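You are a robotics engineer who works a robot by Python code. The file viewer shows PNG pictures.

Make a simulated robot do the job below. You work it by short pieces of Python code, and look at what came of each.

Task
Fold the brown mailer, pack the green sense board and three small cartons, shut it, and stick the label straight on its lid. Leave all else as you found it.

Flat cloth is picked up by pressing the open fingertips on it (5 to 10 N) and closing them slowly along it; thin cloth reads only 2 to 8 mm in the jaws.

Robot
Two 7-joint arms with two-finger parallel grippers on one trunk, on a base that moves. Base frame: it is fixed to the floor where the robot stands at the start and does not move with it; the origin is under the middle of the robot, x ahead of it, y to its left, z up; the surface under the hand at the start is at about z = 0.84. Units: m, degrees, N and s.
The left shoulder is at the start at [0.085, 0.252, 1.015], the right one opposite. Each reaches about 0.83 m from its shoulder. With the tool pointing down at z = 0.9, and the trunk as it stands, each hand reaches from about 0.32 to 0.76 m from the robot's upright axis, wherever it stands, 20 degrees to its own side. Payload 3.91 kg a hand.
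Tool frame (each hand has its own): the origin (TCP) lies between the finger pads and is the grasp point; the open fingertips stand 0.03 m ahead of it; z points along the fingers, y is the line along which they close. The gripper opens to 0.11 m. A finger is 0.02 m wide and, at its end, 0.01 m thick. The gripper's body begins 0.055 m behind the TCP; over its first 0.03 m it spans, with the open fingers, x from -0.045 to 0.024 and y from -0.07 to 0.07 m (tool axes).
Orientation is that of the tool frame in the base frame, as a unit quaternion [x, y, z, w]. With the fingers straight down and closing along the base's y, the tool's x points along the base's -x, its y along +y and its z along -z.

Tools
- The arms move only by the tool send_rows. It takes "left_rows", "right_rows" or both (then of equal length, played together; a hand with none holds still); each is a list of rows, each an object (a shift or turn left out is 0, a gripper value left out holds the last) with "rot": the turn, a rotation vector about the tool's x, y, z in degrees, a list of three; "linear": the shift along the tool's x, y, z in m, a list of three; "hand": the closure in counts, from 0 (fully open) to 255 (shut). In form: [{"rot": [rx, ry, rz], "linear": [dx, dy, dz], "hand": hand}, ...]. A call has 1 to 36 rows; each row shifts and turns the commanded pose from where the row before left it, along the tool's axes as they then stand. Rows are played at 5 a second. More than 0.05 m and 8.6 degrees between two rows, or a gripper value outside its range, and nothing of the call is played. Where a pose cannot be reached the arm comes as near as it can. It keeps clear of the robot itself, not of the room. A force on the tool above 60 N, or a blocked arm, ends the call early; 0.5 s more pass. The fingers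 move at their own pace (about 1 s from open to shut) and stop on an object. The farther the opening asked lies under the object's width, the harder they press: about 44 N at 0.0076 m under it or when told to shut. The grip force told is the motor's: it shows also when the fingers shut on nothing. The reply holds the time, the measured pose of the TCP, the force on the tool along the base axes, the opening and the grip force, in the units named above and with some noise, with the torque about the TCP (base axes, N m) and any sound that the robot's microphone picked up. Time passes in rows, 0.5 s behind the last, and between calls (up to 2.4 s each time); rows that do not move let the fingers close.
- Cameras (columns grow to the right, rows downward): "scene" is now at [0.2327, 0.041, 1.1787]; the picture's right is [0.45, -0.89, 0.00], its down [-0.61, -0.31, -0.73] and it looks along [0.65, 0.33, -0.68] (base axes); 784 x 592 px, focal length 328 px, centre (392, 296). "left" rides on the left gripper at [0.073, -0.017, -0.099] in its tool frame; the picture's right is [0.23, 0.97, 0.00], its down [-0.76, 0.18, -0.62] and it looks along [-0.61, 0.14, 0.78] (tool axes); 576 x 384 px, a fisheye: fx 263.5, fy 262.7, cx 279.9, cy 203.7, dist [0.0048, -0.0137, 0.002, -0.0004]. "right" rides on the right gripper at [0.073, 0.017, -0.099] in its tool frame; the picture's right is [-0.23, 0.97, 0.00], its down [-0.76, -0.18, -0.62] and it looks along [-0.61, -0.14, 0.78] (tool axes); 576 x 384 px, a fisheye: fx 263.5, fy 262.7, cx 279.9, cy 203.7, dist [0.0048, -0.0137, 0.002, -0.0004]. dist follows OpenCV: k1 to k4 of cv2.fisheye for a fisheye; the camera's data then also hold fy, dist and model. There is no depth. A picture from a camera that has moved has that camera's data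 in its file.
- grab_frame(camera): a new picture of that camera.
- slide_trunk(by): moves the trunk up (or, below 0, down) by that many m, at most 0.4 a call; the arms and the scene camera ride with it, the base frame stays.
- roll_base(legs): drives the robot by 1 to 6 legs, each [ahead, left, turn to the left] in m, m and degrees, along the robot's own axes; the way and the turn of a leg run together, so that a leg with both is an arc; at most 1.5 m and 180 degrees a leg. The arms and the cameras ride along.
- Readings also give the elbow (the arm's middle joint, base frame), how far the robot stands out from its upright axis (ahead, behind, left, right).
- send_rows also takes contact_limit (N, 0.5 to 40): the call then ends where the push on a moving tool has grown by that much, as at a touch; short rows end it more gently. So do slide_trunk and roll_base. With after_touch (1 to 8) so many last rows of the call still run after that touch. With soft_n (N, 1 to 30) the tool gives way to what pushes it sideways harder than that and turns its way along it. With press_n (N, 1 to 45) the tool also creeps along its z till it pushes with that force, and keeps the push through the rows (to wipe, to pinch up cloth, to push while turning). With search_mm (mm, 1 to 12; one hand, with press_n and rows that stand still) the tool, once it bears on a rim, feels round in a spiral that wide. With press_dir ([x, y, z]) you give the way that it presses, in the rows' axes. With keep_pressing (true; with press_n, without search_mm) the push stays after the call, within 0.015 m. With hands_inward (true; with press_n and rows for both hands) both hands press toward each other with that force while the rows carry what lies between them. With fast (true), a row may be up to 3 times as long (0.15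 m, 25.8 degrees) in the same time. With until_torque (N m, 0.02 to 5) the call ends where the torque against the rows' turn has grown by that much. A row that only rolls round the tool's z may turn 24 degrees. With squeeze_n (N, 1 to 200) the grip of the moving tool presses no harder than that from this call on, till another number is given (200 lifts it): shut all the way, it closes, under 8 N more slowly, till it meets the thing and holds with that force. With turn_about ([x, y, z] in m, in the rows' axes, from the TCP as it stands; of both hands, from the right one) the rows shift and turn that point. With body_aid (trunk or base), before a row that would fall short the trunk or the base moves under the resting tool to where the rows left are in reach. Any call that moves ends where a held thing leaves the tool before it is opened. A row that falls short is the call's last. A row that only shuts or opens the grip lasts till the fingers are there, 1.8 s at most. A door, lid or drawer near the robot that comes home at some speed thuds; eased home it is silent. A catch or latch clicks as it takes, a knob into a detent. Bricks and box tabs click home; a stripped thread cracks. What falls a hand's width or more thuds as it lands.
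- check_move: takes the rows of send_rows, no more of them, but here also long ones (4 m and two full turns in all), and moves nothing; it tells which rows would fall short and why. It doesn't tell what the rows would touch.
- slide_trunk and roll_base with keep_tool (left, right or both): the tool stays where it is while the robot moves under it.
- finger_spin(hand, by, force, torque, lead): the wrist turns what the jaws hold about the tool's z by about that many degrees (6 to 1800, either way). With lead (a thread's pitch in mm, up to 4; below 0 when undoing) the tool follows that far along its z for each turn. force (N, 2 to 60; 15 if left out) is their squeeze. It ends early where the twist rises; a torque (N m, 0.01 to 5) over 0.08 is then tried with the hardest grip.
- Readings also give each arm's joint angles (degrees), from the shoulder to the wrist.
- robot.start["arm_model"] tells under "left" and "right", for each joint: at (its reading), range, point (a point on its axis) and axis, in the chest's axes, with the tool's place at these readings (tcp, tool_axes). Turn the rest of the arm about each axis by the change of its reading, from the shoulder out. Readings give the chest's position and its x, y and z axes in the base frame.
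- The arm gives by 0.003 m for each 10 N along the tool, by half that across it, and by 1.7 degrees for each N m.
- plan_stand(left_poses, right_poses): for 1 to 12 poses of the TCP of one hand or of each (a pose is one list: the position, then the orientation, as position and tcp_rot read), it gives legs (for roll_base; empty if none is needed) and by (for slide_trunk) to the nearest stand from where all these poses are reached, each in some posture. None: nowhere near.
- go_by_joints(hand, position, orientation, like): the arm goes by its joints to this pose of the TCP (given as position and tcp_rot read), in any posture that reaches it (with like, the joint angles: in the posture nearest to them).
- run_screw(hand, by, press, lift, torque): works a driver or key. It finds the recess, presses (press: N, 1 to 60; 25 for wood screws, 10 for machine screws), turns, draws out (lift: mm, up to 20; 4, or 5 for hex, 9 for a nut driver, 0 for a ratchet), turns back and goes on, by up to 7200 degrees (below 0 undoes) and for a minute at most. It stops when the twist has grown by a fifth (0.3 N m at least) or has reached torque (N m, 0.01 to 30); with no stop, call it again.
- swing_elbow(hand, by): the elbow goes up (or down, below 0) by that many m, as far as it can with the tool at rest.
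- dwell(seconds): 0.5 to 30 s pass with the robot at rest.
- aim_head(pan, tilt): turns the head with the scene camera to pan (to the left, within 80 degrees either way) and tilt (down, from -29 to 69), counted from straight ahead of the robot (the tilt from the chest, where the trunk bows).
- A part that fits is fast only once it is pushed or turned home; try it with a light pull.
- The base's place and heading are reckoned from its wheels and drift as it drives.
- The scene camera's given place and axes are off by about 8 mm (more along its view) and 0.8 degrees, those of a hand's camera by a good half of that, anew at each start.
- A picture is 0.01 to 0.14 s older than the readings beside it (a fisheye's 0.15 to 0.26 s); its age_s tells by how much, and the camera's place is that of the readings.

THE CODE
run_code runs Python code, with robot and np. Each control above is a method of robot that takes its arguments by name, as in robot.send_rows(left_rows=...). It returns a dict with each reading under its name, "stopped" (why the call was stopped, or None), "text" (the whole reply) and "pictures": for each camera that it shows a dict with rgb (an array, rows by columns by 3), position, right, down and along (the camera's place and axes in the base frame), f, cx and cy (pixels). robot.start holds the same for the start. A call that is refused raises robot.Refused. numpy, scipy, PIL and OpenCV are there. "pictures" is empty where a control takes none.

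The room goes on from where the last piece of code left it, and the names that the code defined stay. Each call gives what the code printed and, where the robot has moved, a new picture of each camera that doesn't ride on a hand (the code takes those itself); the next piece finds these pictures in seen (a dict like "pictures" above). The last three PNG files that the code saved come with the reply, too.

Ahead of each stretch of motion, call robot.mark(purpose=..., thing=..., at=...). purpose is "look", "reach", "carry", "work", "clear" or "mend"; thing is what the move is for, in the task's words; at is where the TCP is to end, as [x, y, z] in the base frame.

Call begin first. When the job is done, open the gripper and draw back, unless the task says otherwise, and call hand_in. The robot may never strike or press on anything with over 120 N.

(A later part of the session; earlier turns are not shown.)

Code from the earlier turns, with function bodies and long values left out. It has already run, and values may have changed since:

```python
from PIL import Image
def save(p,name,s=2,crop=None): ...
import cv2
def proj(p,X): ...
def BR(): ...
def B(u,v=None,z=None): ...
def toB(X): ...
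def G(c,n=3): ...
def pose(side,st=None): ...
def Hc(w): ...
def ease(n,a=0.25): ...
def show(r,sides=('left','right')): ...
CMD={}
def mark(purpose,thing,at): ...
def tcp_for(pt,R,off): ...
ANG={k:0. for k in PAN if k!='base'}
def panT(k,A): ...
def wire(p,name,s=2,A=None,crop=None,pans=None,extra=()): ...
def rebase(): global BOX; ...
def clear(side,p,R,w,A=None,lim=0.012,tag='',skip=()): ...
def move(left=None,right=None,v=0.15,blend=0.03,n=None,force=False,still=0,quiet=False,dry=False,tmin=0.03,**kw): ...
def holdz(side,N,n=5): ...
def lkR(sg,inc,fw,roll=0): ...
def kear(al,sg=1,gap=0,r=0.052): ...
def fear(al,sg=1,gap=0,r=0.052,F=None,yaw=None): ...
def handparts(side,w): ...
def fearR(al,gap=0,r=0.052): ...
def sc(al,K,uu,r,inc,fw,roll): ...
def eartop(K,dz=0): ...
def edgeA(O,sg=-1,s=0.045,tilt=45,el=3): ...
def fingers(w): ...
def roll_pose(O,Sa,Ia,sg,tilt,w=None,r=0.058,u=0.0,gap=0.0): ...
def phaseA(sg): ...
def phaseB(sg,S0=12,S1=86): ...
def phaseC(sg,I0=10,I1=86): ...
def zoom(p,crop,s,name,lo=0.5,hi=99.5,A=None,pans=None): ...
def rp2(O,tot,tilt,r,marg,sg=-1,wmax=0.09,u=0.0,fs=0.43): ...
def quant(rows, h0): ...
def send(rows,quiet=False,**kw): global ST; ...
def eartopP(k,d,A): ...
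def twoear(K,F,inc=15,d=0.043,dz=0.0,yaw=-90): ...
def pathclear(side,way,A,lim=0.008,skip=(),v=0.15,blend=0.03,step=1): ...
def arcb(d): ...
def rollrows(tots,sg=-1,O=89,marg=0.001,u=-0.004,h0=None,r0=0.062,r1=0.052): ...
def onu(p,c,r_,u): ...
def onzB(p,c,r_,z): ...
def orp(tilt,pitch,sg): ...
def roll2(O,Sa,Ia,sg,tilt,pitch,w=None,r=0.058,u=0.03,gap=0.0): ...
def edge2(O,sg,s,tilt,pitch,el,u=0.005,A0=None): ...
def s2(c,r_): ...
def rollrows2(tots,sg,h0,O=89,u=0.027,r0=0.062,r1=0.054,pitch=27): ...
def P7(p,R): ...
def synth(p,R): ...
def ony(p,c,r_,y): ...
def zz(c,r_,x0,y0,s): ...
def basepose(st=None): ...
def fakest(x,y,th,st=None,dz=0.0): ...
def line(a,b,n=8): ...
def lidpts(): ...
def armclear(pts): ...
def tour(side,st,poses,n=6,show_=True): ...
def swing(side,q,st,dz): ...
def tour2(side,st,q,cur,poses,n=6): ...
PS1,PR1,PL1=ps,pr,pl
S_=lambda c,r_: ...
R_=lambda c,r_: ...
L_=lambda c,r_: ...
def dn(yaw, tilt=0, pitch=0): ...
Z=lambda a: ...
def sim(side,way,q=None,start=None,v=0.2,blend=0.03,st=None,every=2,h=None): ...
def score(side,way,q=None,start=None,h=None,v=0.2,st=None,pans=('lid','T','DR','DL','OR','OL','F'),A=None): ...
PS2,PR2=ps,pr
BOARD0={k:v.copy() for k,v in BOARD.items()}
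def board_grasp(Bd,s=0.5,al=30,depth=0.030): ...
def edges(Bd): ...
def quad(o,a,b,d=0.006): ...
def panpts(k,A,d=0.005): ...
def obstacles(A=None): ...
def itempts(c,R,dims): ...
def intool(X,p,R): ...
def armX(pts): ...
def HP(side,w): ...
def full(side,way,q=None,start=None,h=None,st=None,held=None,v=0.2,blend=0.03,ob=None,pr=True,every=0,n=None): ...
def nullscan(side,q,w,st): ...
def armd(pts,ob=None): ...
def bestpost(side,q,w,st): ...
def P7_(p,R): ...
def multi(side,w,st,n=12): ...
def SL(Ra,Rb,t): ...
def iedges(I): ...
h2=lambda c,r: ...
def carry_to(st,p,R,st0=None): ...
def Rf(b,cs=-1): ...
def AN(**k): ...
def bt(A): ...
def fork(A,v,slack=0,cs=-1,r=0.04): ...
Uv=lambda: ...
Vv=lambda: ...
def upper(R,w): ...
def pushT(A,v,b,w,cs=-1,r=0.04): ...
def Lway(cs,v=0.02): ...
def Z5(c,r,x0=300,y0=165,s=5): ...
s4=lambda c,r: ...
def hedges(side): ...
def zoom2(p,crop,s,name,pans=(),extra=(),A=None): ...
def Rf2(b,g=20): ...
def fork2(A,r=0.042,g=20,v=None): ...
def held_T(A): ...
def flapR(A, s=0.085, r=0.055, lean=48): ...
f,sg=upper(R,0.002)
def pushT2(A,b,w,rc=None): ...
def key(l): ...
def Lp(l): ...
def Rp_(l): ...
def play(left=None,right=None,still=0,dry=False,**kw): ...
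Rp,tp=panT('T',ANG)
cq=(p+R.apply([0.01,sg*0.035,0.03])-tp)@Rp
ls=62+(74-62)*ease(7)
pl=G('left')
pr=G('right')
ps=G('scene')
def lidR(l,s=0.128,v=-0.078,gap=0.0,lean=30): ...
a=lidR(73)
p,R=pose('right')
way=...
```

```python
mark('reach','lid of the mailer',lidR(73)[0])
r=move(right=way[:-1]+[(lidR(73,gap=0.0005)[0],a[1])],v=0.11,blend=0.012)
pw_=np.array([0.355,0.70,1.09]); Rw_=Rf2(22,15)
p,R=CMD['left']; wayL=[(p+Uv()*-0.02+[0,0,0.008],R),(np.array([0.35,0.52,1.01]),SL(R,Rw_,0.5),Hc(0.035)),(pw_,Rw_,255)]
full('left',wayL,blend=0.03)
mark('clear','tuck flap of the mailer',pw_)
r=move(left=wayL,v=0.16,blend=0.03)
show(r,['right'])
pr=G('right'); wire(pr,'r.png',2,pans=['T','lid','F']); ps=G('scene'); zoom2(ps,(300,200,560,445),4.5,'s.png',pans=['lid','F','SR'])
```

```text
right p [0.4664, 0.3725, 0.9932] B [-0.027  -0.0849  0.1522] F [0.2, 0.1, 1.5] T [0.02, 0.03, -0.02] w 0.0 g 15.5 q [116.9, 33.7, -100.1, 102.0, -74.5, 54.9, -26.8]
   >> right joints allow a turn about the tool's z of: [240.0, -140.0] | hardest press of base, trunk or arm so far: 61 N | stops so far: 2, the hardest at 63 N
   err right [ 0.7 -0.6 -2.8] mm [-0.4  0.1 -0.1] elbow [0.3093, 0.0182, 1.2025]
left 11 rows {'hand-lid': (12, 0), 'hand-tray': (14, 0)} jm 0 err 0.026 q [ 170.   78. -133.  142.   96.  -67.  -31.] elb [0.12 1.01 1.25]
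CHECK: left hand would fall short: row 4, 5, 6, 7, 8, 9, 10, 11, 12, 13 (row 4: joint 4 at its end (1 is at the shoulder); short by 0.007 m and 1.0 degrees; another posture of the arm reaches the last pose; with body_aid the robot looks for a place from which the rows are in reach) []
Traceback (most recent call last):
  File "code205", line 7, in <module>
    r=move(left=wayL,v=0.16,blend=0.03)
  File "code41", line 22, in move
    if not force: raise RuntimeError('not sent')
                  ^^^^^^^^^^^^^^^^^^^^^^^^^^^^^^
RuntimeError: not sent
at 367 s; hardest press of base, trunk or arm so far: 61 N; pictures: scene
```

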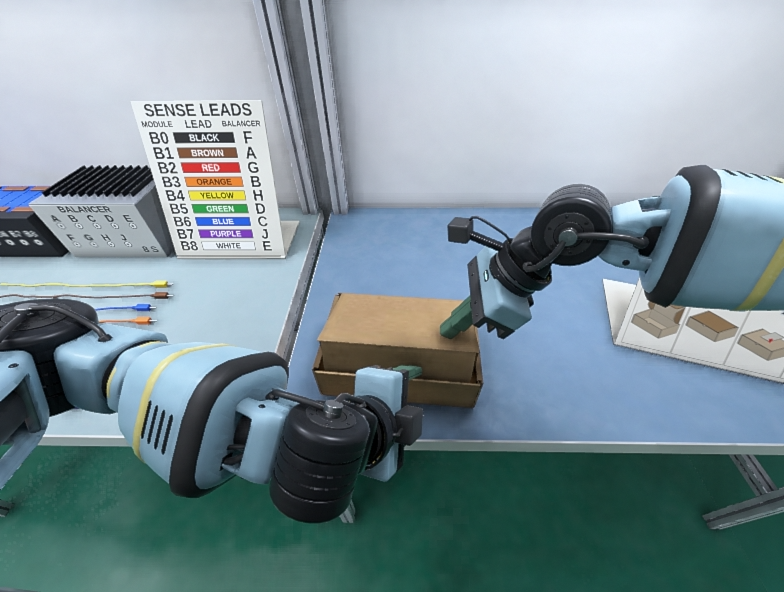

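```python
pw_=np.array([0.385,0.70,1.08]); Rw_=Rf2(5,12)
p,R=CMD['left']; wayL=[(p+Uv()*-0.016+[0,0,0.008],SL(R,Rw_,0.12)),(np.array([0.362,0.52,1.01]),SL(R,Rw_,0.75),Hc(0.035)),(pw_,Rw_,255)]
full('left',wayL,blend=0.03)
r=move(left=wayL,v=0.16,blend=0.03)
show(r,['right'])
pr=G('right'); wire(pr,'r.png',2,pans=['T','lid','F']); ps=G('scene'); zoom2(ps,(300,200,560,445),4.5,'s.png',pans=['lid','F','SR','SL'])
```

```text
left 11 rows {'hand-lid': (9, 0), 'hand-tray': (12, 0)} jm 6 err 0.000 q [111.  69. -73. 126. 102. -91. -32.] elb [0.2  0.98 1.19]
left p [0.3877, 0.7004, 1.081] B [-0.1188  0.2396  0.24  ] F [-0.1, 0.1, 0.0] T [-0.02, 0.04, 0.05] w 0.0001 g 33.9 q [109.9, 68.6, -70.9, 125.4, 102.1, -91.7, -32.5]
   >> left joints allow a turn about the tool's z of: [140.0, -200.0] | hardest press of base, trunk or arm so far: 61 N | stops so far: 2, the hardest at 63 N
   err left [2.7 0.5 1. ] mm [-0.2  0.3  0.1] elbow [0.1991, 0.9812, 1.1856]
right p [0.4667, 0.3723, 0.993] B [-0.0267 -0.0851  0.152 ] F [-0.1, -0.4, 1.1] T [-0.01, 0.0, 0.02] w 0.0 g 15.9 q [116.9, 33.7, -100.1, 102.0, -74.4, 54.9, -26.8]
   >> left joints allow a turn about the tool's z of: [140.0, -200.0] | hardest press of base, trunk or arm so far: 61 N | stops so far: 2, the hardest at 63 N
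at 370 s; hardest press of base, trunk or arm so far: 61 N; pictures: scene, r.png, s.png
```

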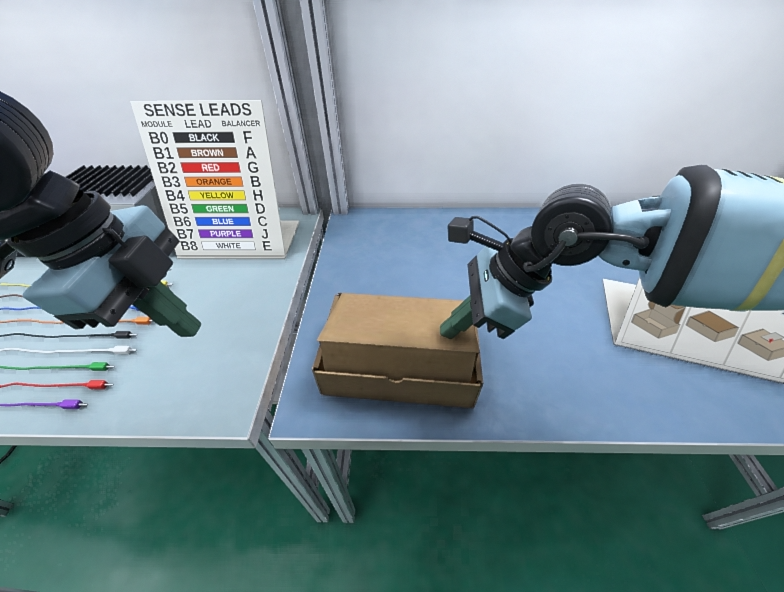

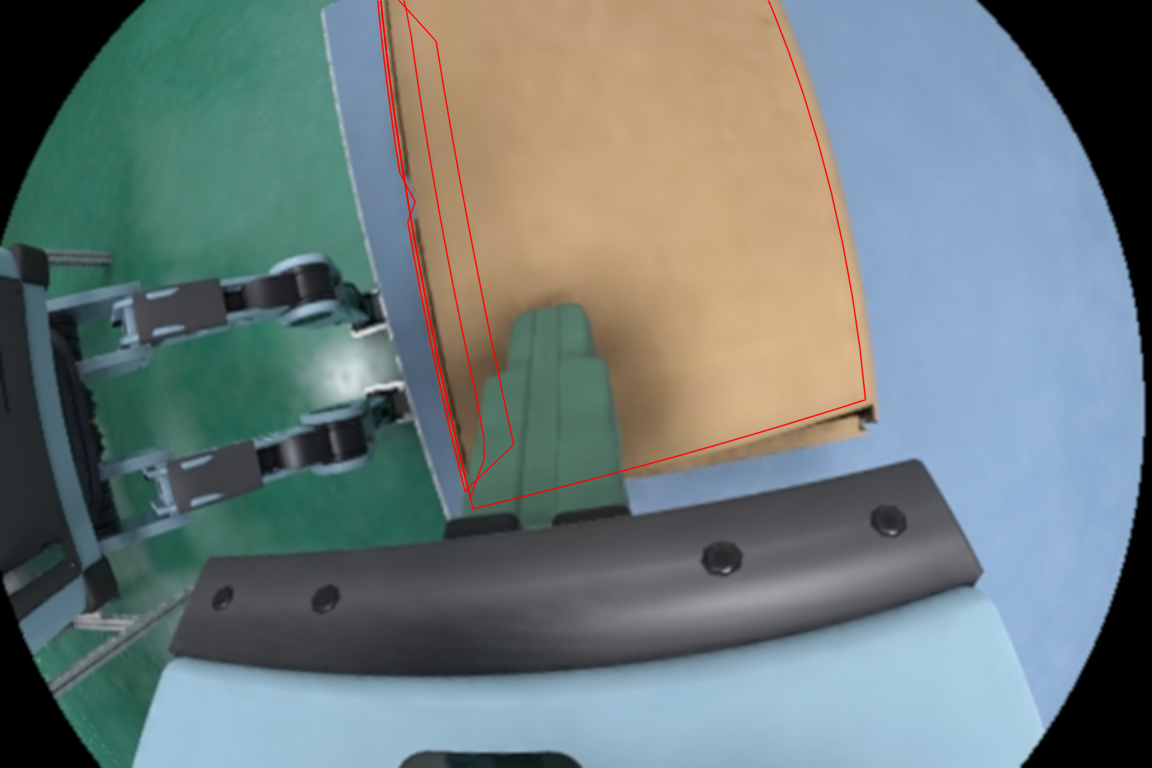

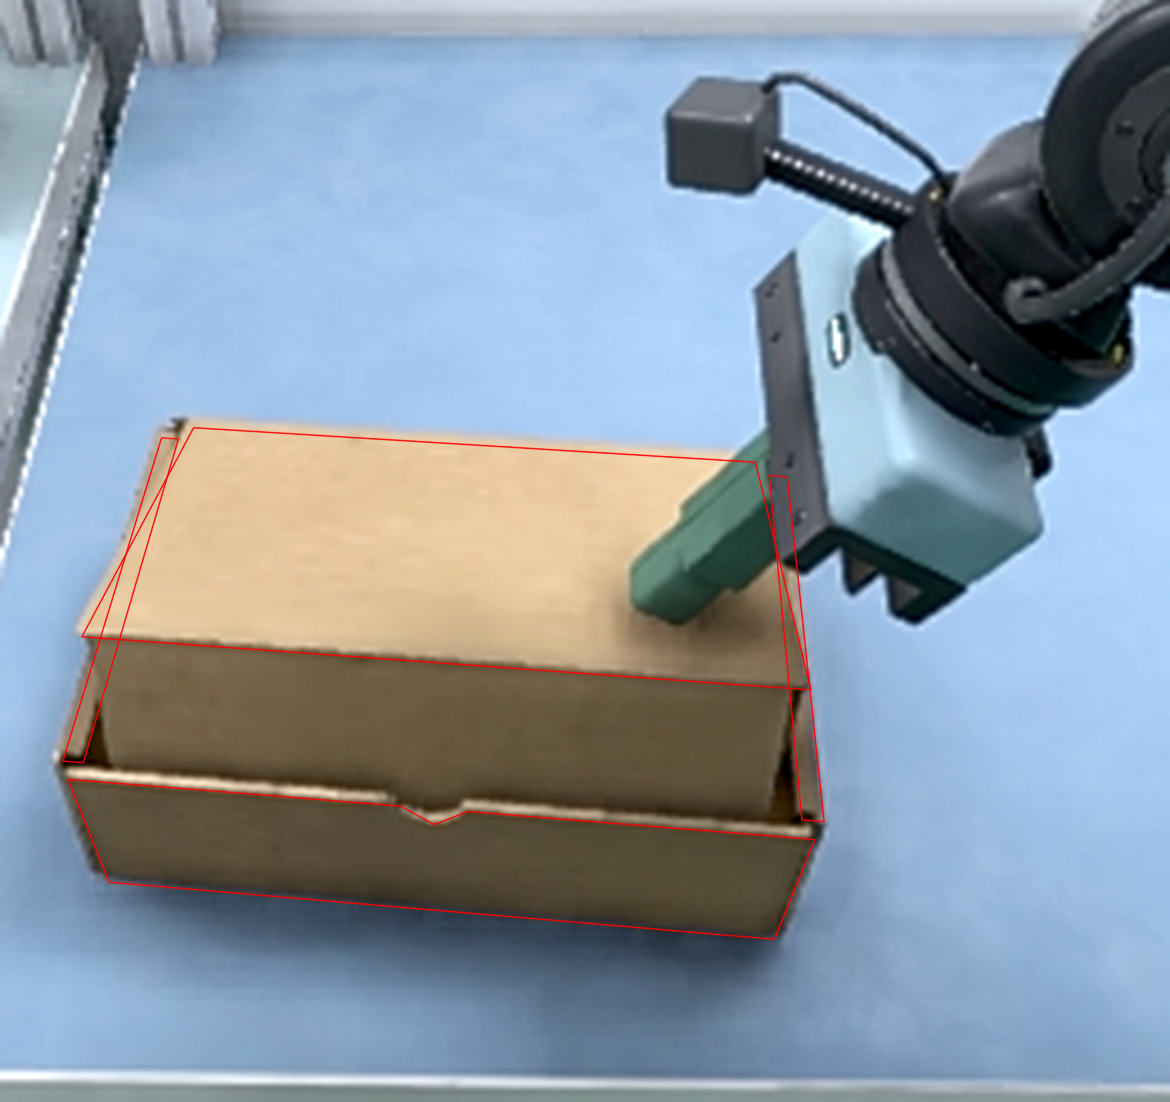

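```python
ANG.update(du=3.5,dv=1.5); rebase()
ls=73.5+(95-73.5)*ease(13)
mark('work','lid of the mailer',lidR(92.5,s=0.125,v=-0.0795)[0])
r=play(right=[lidR(l,s=0.125,v=-0.0795) for l in ls],still=2,contact_limit=16)
p,R=pose('right'); zc=min((p+R.apply(np.concatenate(fingers(0))))[:,2])-0.841; print('fingertip z',zc)
ANG.update(lid=92.5,T=90)
pr=G('right'); wire(pr,'r.png',2,pans=['lid','F']); ps=G('scene',5); zoom2(ps,(300,260,520,425),5.5,'s.png'); pl=G('left'); wire(pl,'l.png',2,pans=['lid','F'])
```

```text
BOX [0.5004 0.4576 0.841 ] -2.3019352795821764
right p [0.4637, 0.3748, 0.9496] B [-0.0333 -0.0842  0.1086] F [-0.9, -0.5, 4.8] T [-0.01, 0.06, 0.03] w 0.0 g 16.2 q [112.4, 33.1, -102.0, 101.3, -78.5, 51.3, -27.2]
   >> right joints allow a turn about the tool's z of: [240.0, -140.0] | hardest press of base, trunk or arm so far: 61 N | stops so far: 2, the hardest at 63 N
   err right [-0.8  1.6  1.3] F [-0.9 -0.4  4.5]
fingertip z 0.07757245107981448
at 373 s; hardest press of base, trunk or arm so far: 61 N; pictures: scene, r.png, s.png, l.png
```

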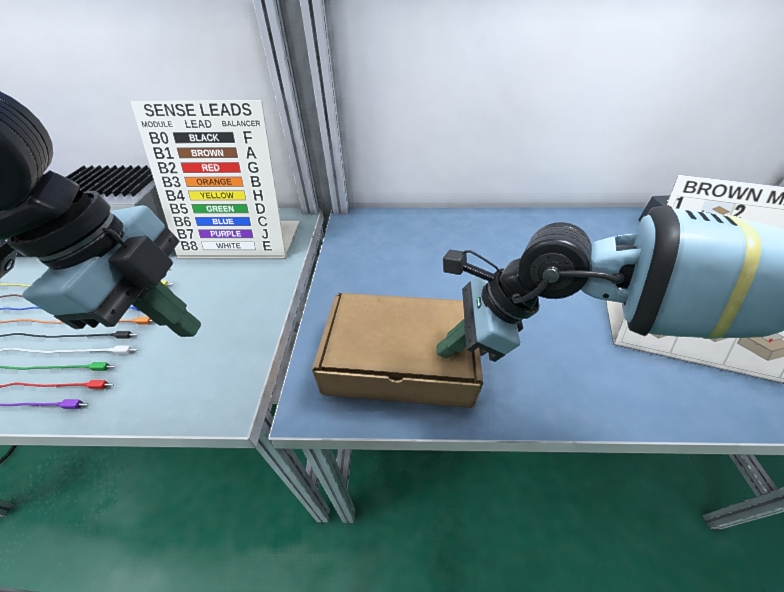

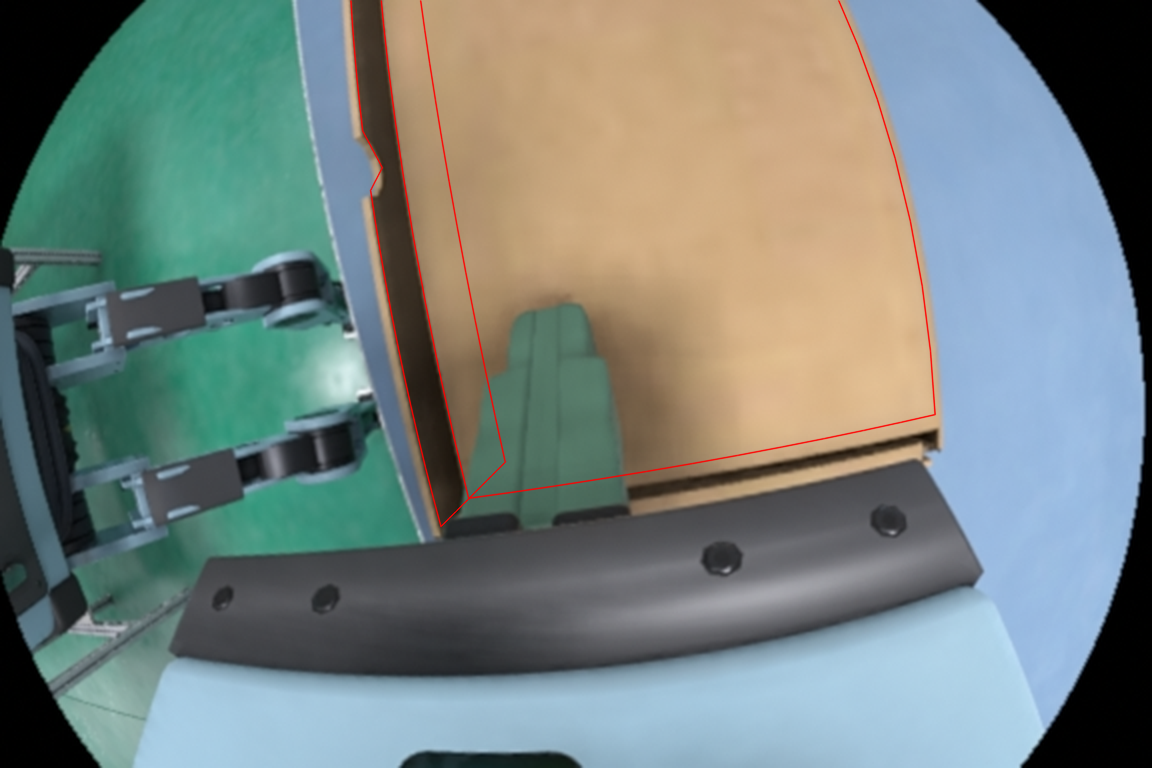

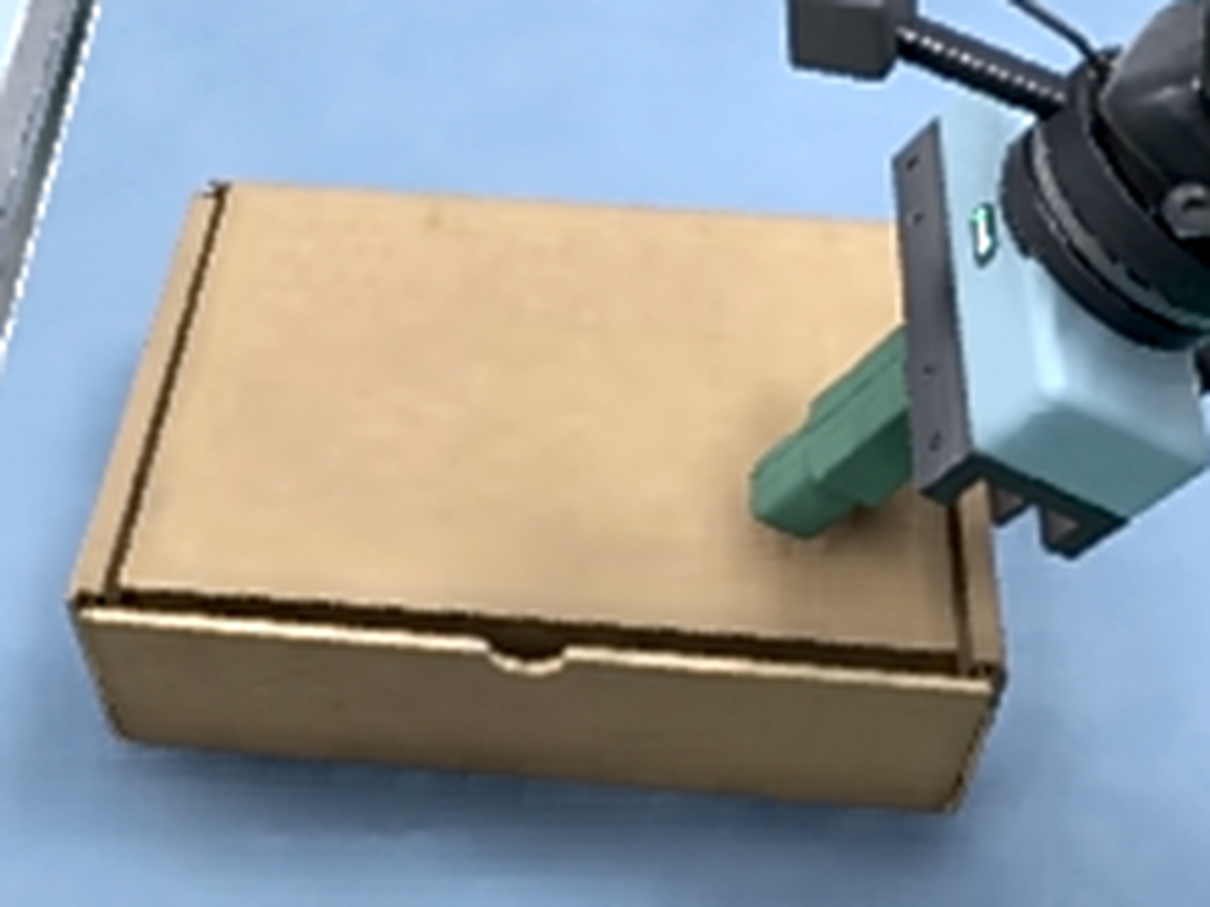

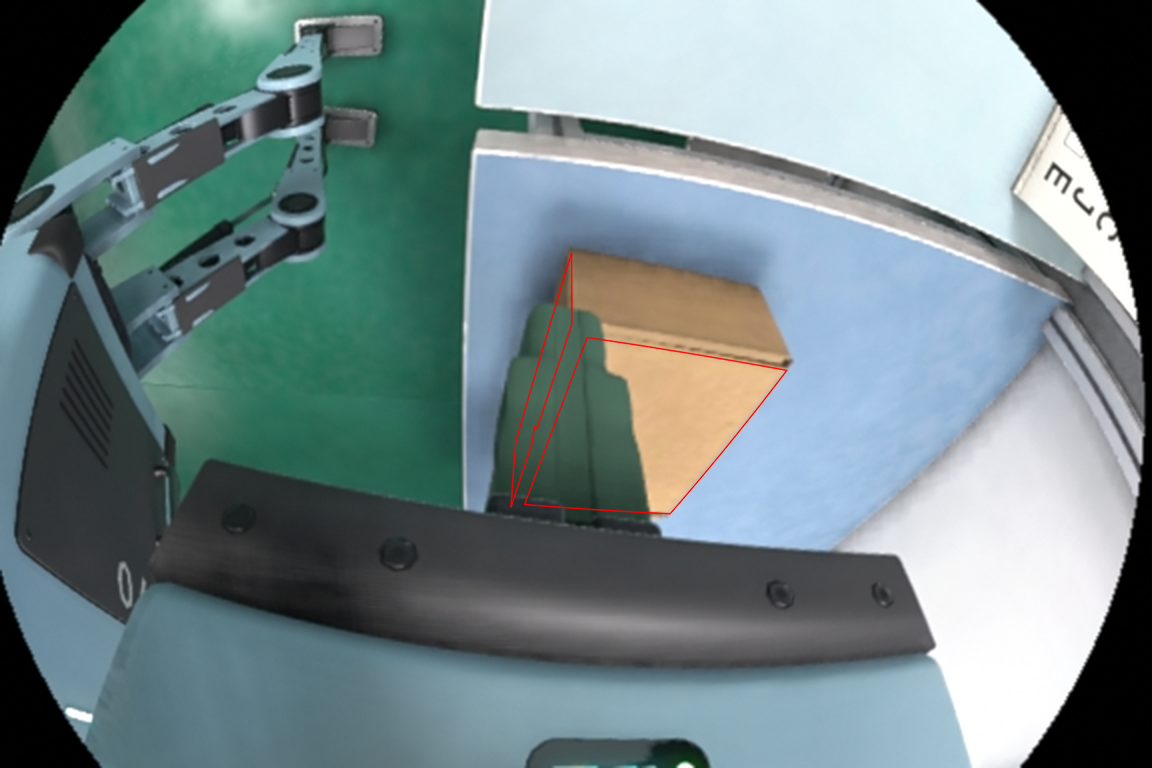

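```python
p,R=CMD['right']
r=move(right=[(p-[0,0,0.009],R)],v=0.012,contact_limit=8,still=2)
p,R=pose('right'); zc=min((p+R.apply(np.concatenate(fingers(0))))[:,2])-0.841; print('fingertip z',zc)
ps=G('scene',5); zoom2(ps,(300,260,520,425),5.5,'s.png'); pr=G('right'); save(pr,'r.png',2)
```

```text
STOPPED: stopped in row 4 (right hand): the force on the tool changed by as much as was asked; the commanded pose now lies on the row's line, as far along as the tool got
right p [0.4646, 0.375, 0.9493] B [-0.0324 -0.084   0.1083] F [-0.8, 0.6, 0.6] T [0.02, -0.01, -0.03] w 0.0 g 16.1 q [112.3, 33.2, -101.8, 101.2, -78.6, 51.4, -27.4]
   >> right joints allow a turn about the tool's z of: [240.0, -140.0] | hardest press of base, trunk or arm so far: 61 N | stops so far: 2, the hardest at 63 N | stopped in row 4 (right hand): the force on the tool changed by as much as was asked; the commanded pose now lies on the row's line, as far along as the tool got
   err right [ 0.4  1.2 10.3] mm [-0.2  0.1  0. ] elbow [0.3134, 0.016, 1.1735]
fingertip z 0.07726677727245923
at 374 s; hardest press of base, trunk or arm so far: 61 N; pictures: scene, s.png, r.png
```

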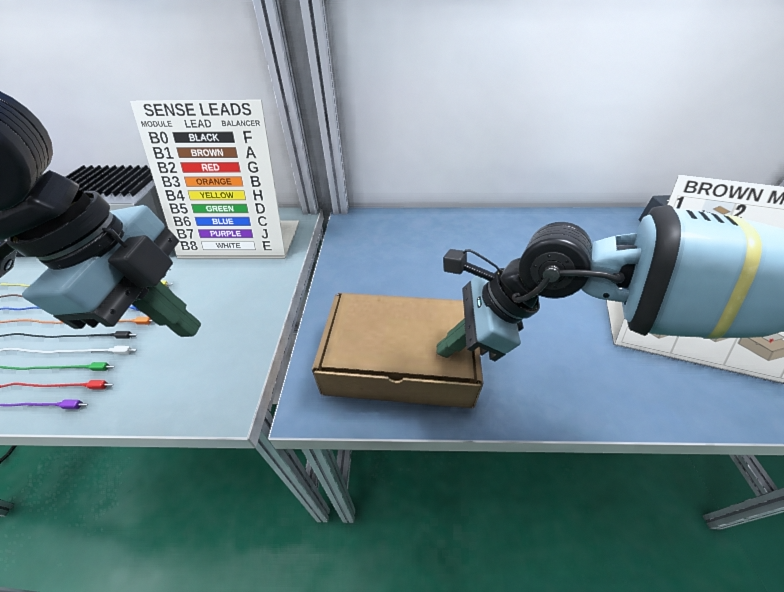

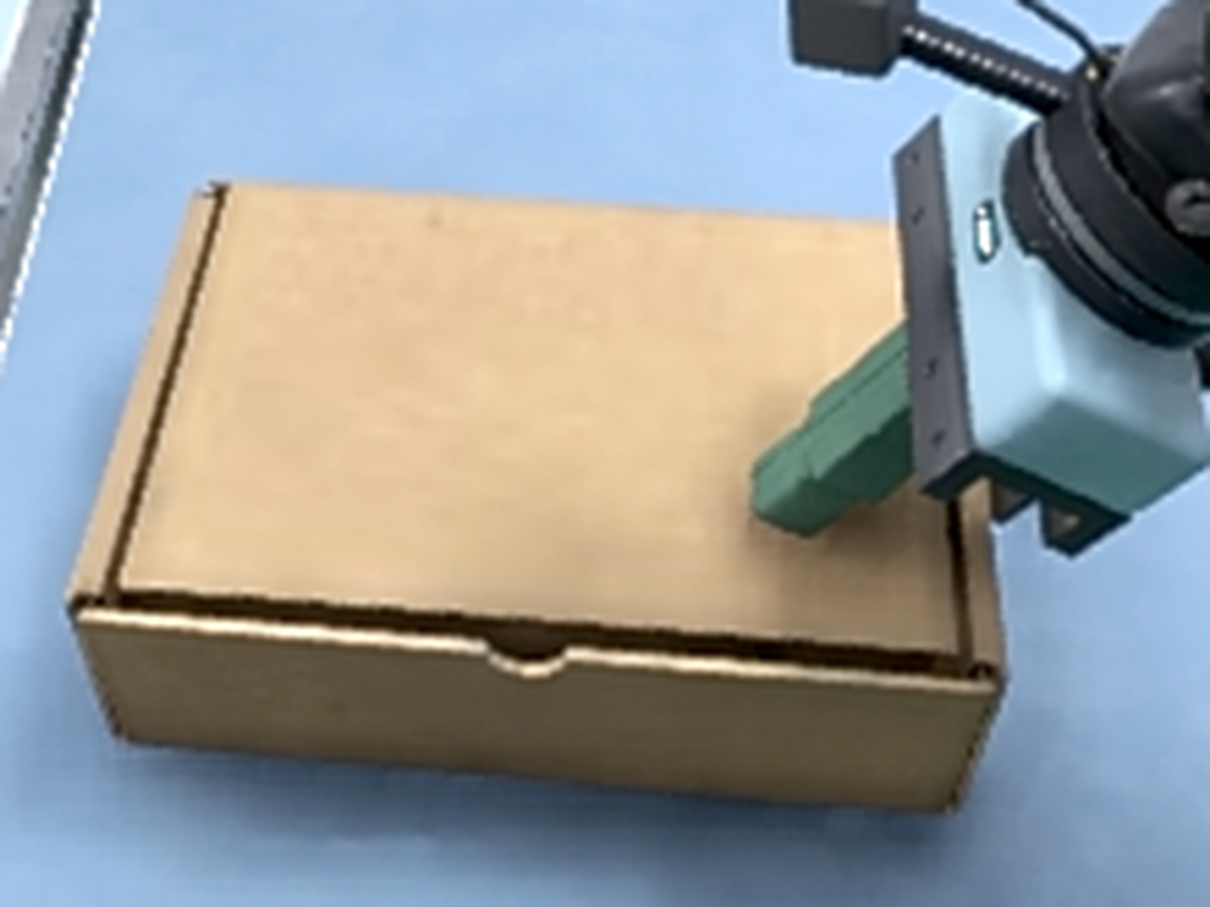

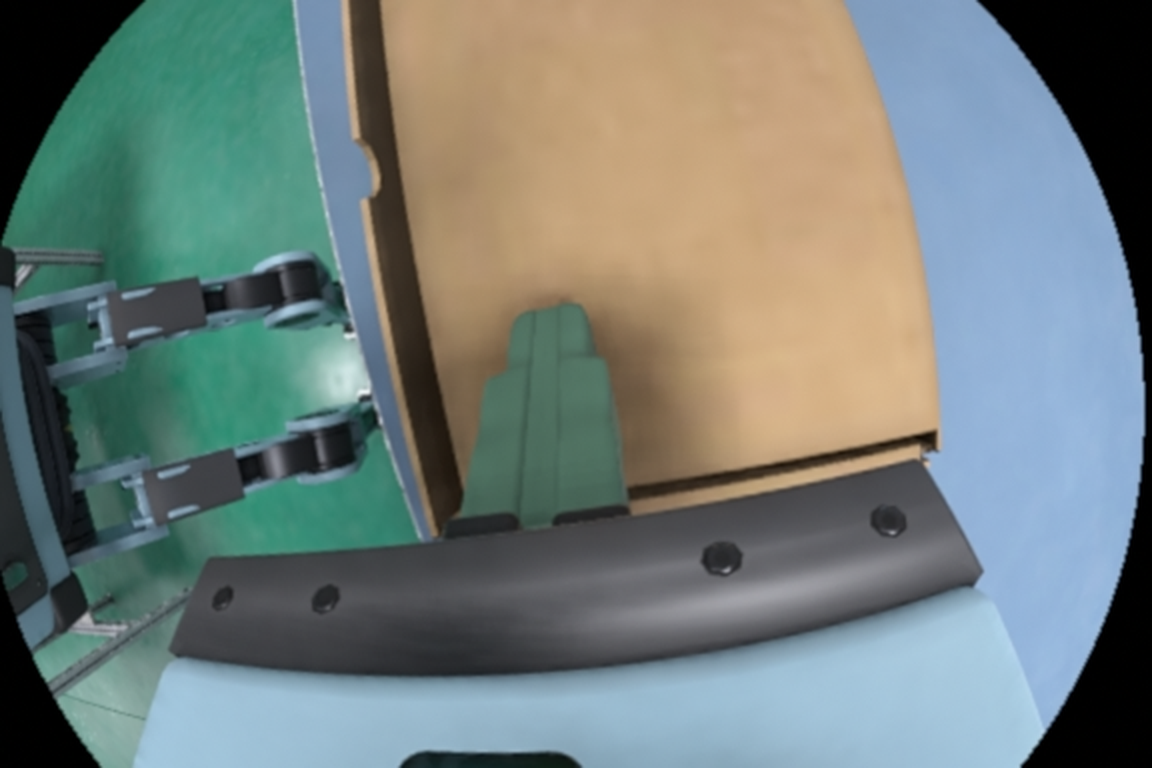

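```python
for nm in('PS1','PS2','PR1','PR2','PL1'):
    p_=globals()[nm]; print(nm,np.round(p_['position'],3),np.round(p_['along'],2))
save(PS1,'a.png',2); save(PS2,'b.png',2); save(PR2,'c.png',2)
```

```text
PS1 [ 0.407 -0.117  1.346] [ 0.7   0.08 -0.71]
PS2 [ 0.407 -0.118  1.347] [ 0.7   0.08 -0.71]
PR1 [ 0.523 -0.254  1.273] [ 0.73 -0.17 -0.66]
PR2 [ 0.523 -0.254  1.272] [ 0.73 -0.17 -0.66]
PL1 [0.54  0.154 1.243] [ 0.74 -0.13 -0.66]
at 374 s; hardest press of base, trunk or arm so far: 61 N; pictures: a.png, b.png, c.png
```

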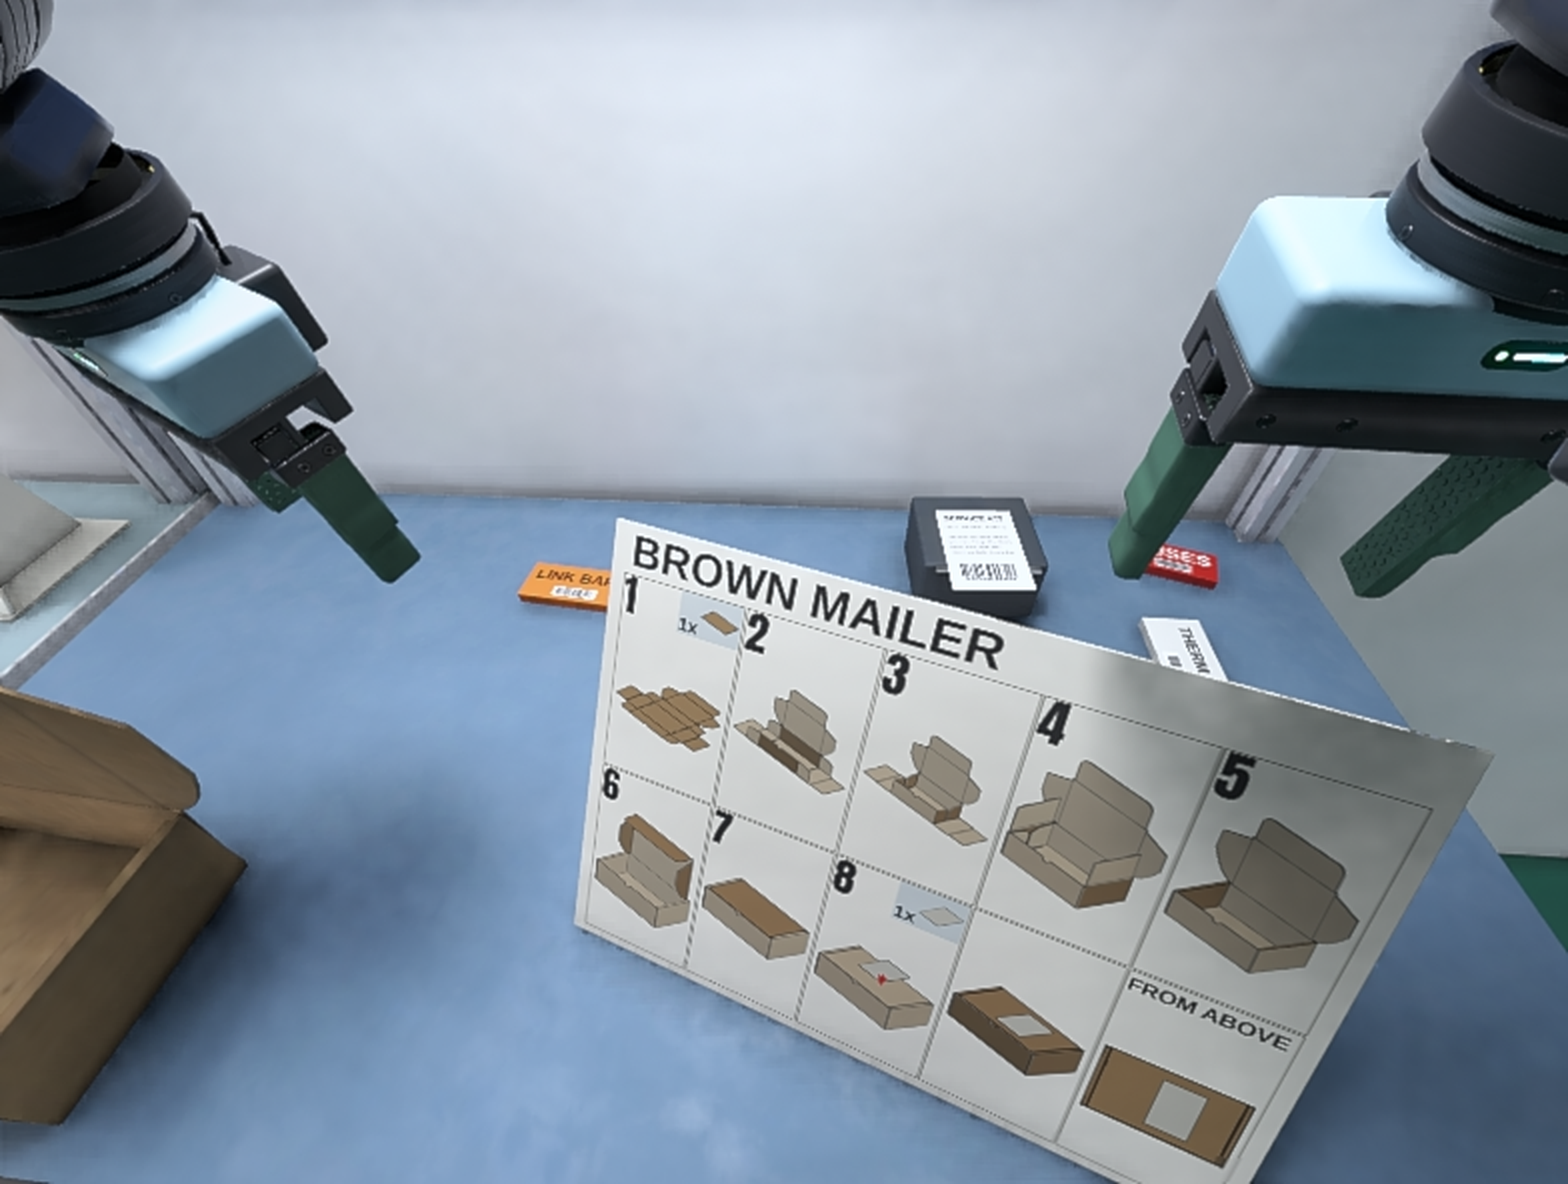

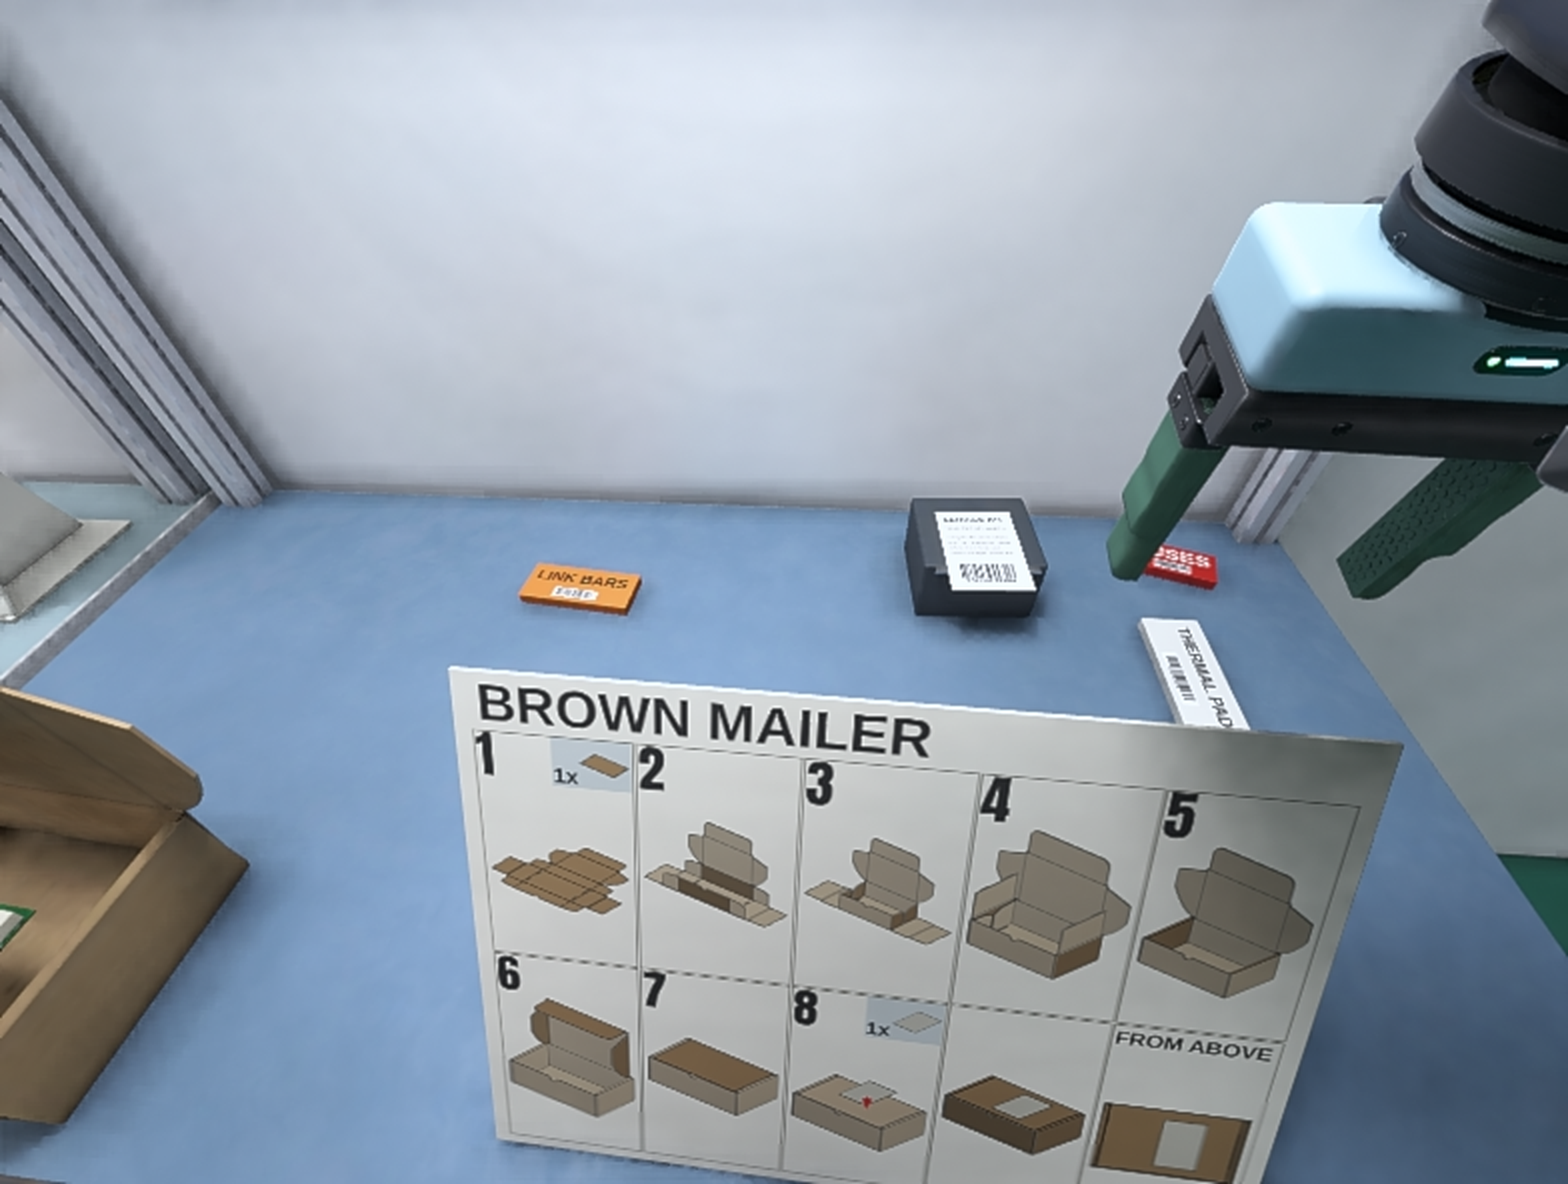

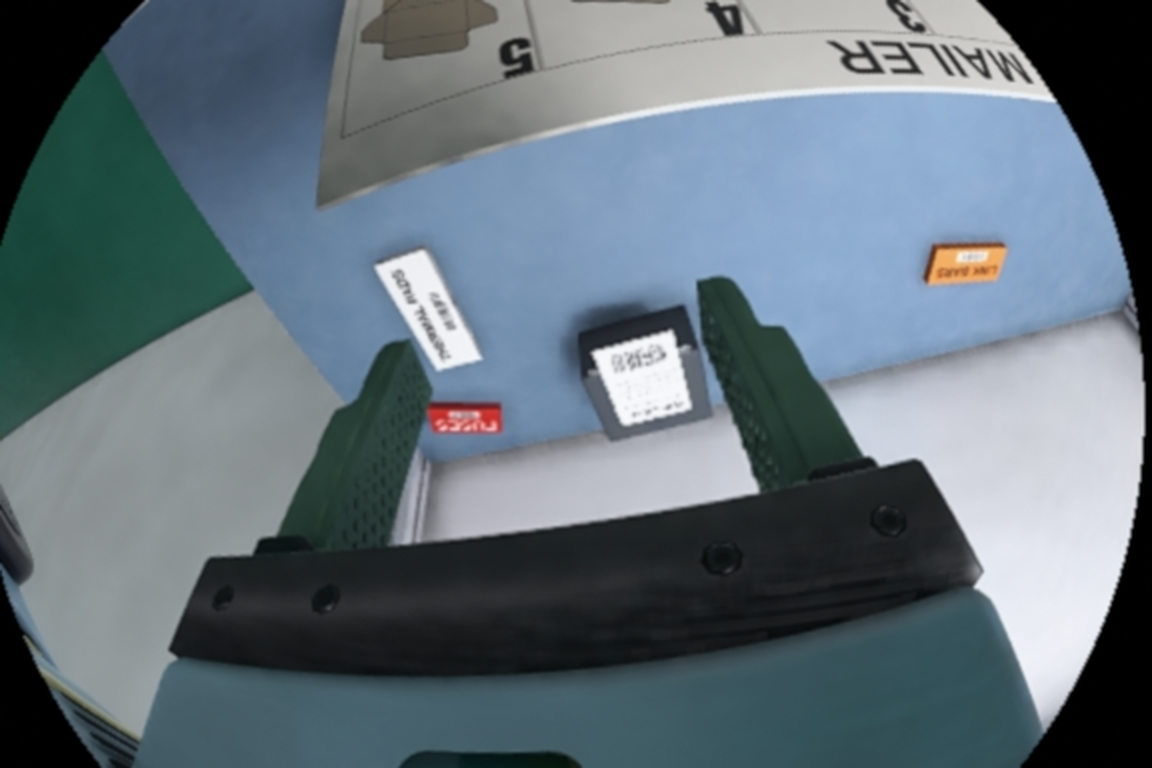

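```python
def rect(p,o,a,b,s0,s1,t0,t1,ppm):
    W=int((s1-s0)*np.linalg.norm(a)*ppm); H=int((t1-t0)*np.linalg.norm(b)*ppm)
    s,t=np.meshgrid(np.linspace(s0,s1,W),np.linspace(t1,t0,H)); X=o+s.reshape(-1,1)*a+t.reshape(-1,1)*b
    uv=proj(p,X).astype(np.float32).reshape(H,W,2); return cv2.remap(p['rgb'],uv[...,0],uv[...,1],cv2.INTER_CUBIC)
im=rect(PS1,BOARD0['o'],BOARD0['a'],BOARD0['b'],0.38,1.0,0.0,0.48,5500); Image.fromarray(im).save('a.png'); print(im.shape)
zoom2(PS2,(440,235,540,325),11,'b.png'); zoom2(PR2,(275,140,370,230),11,'c.png')
```

```text
(802, 1412, 3)
at 374 s; hardest press of base, trunk or arm so far: 61 N; pictures: a.png, b.png, c.png
```

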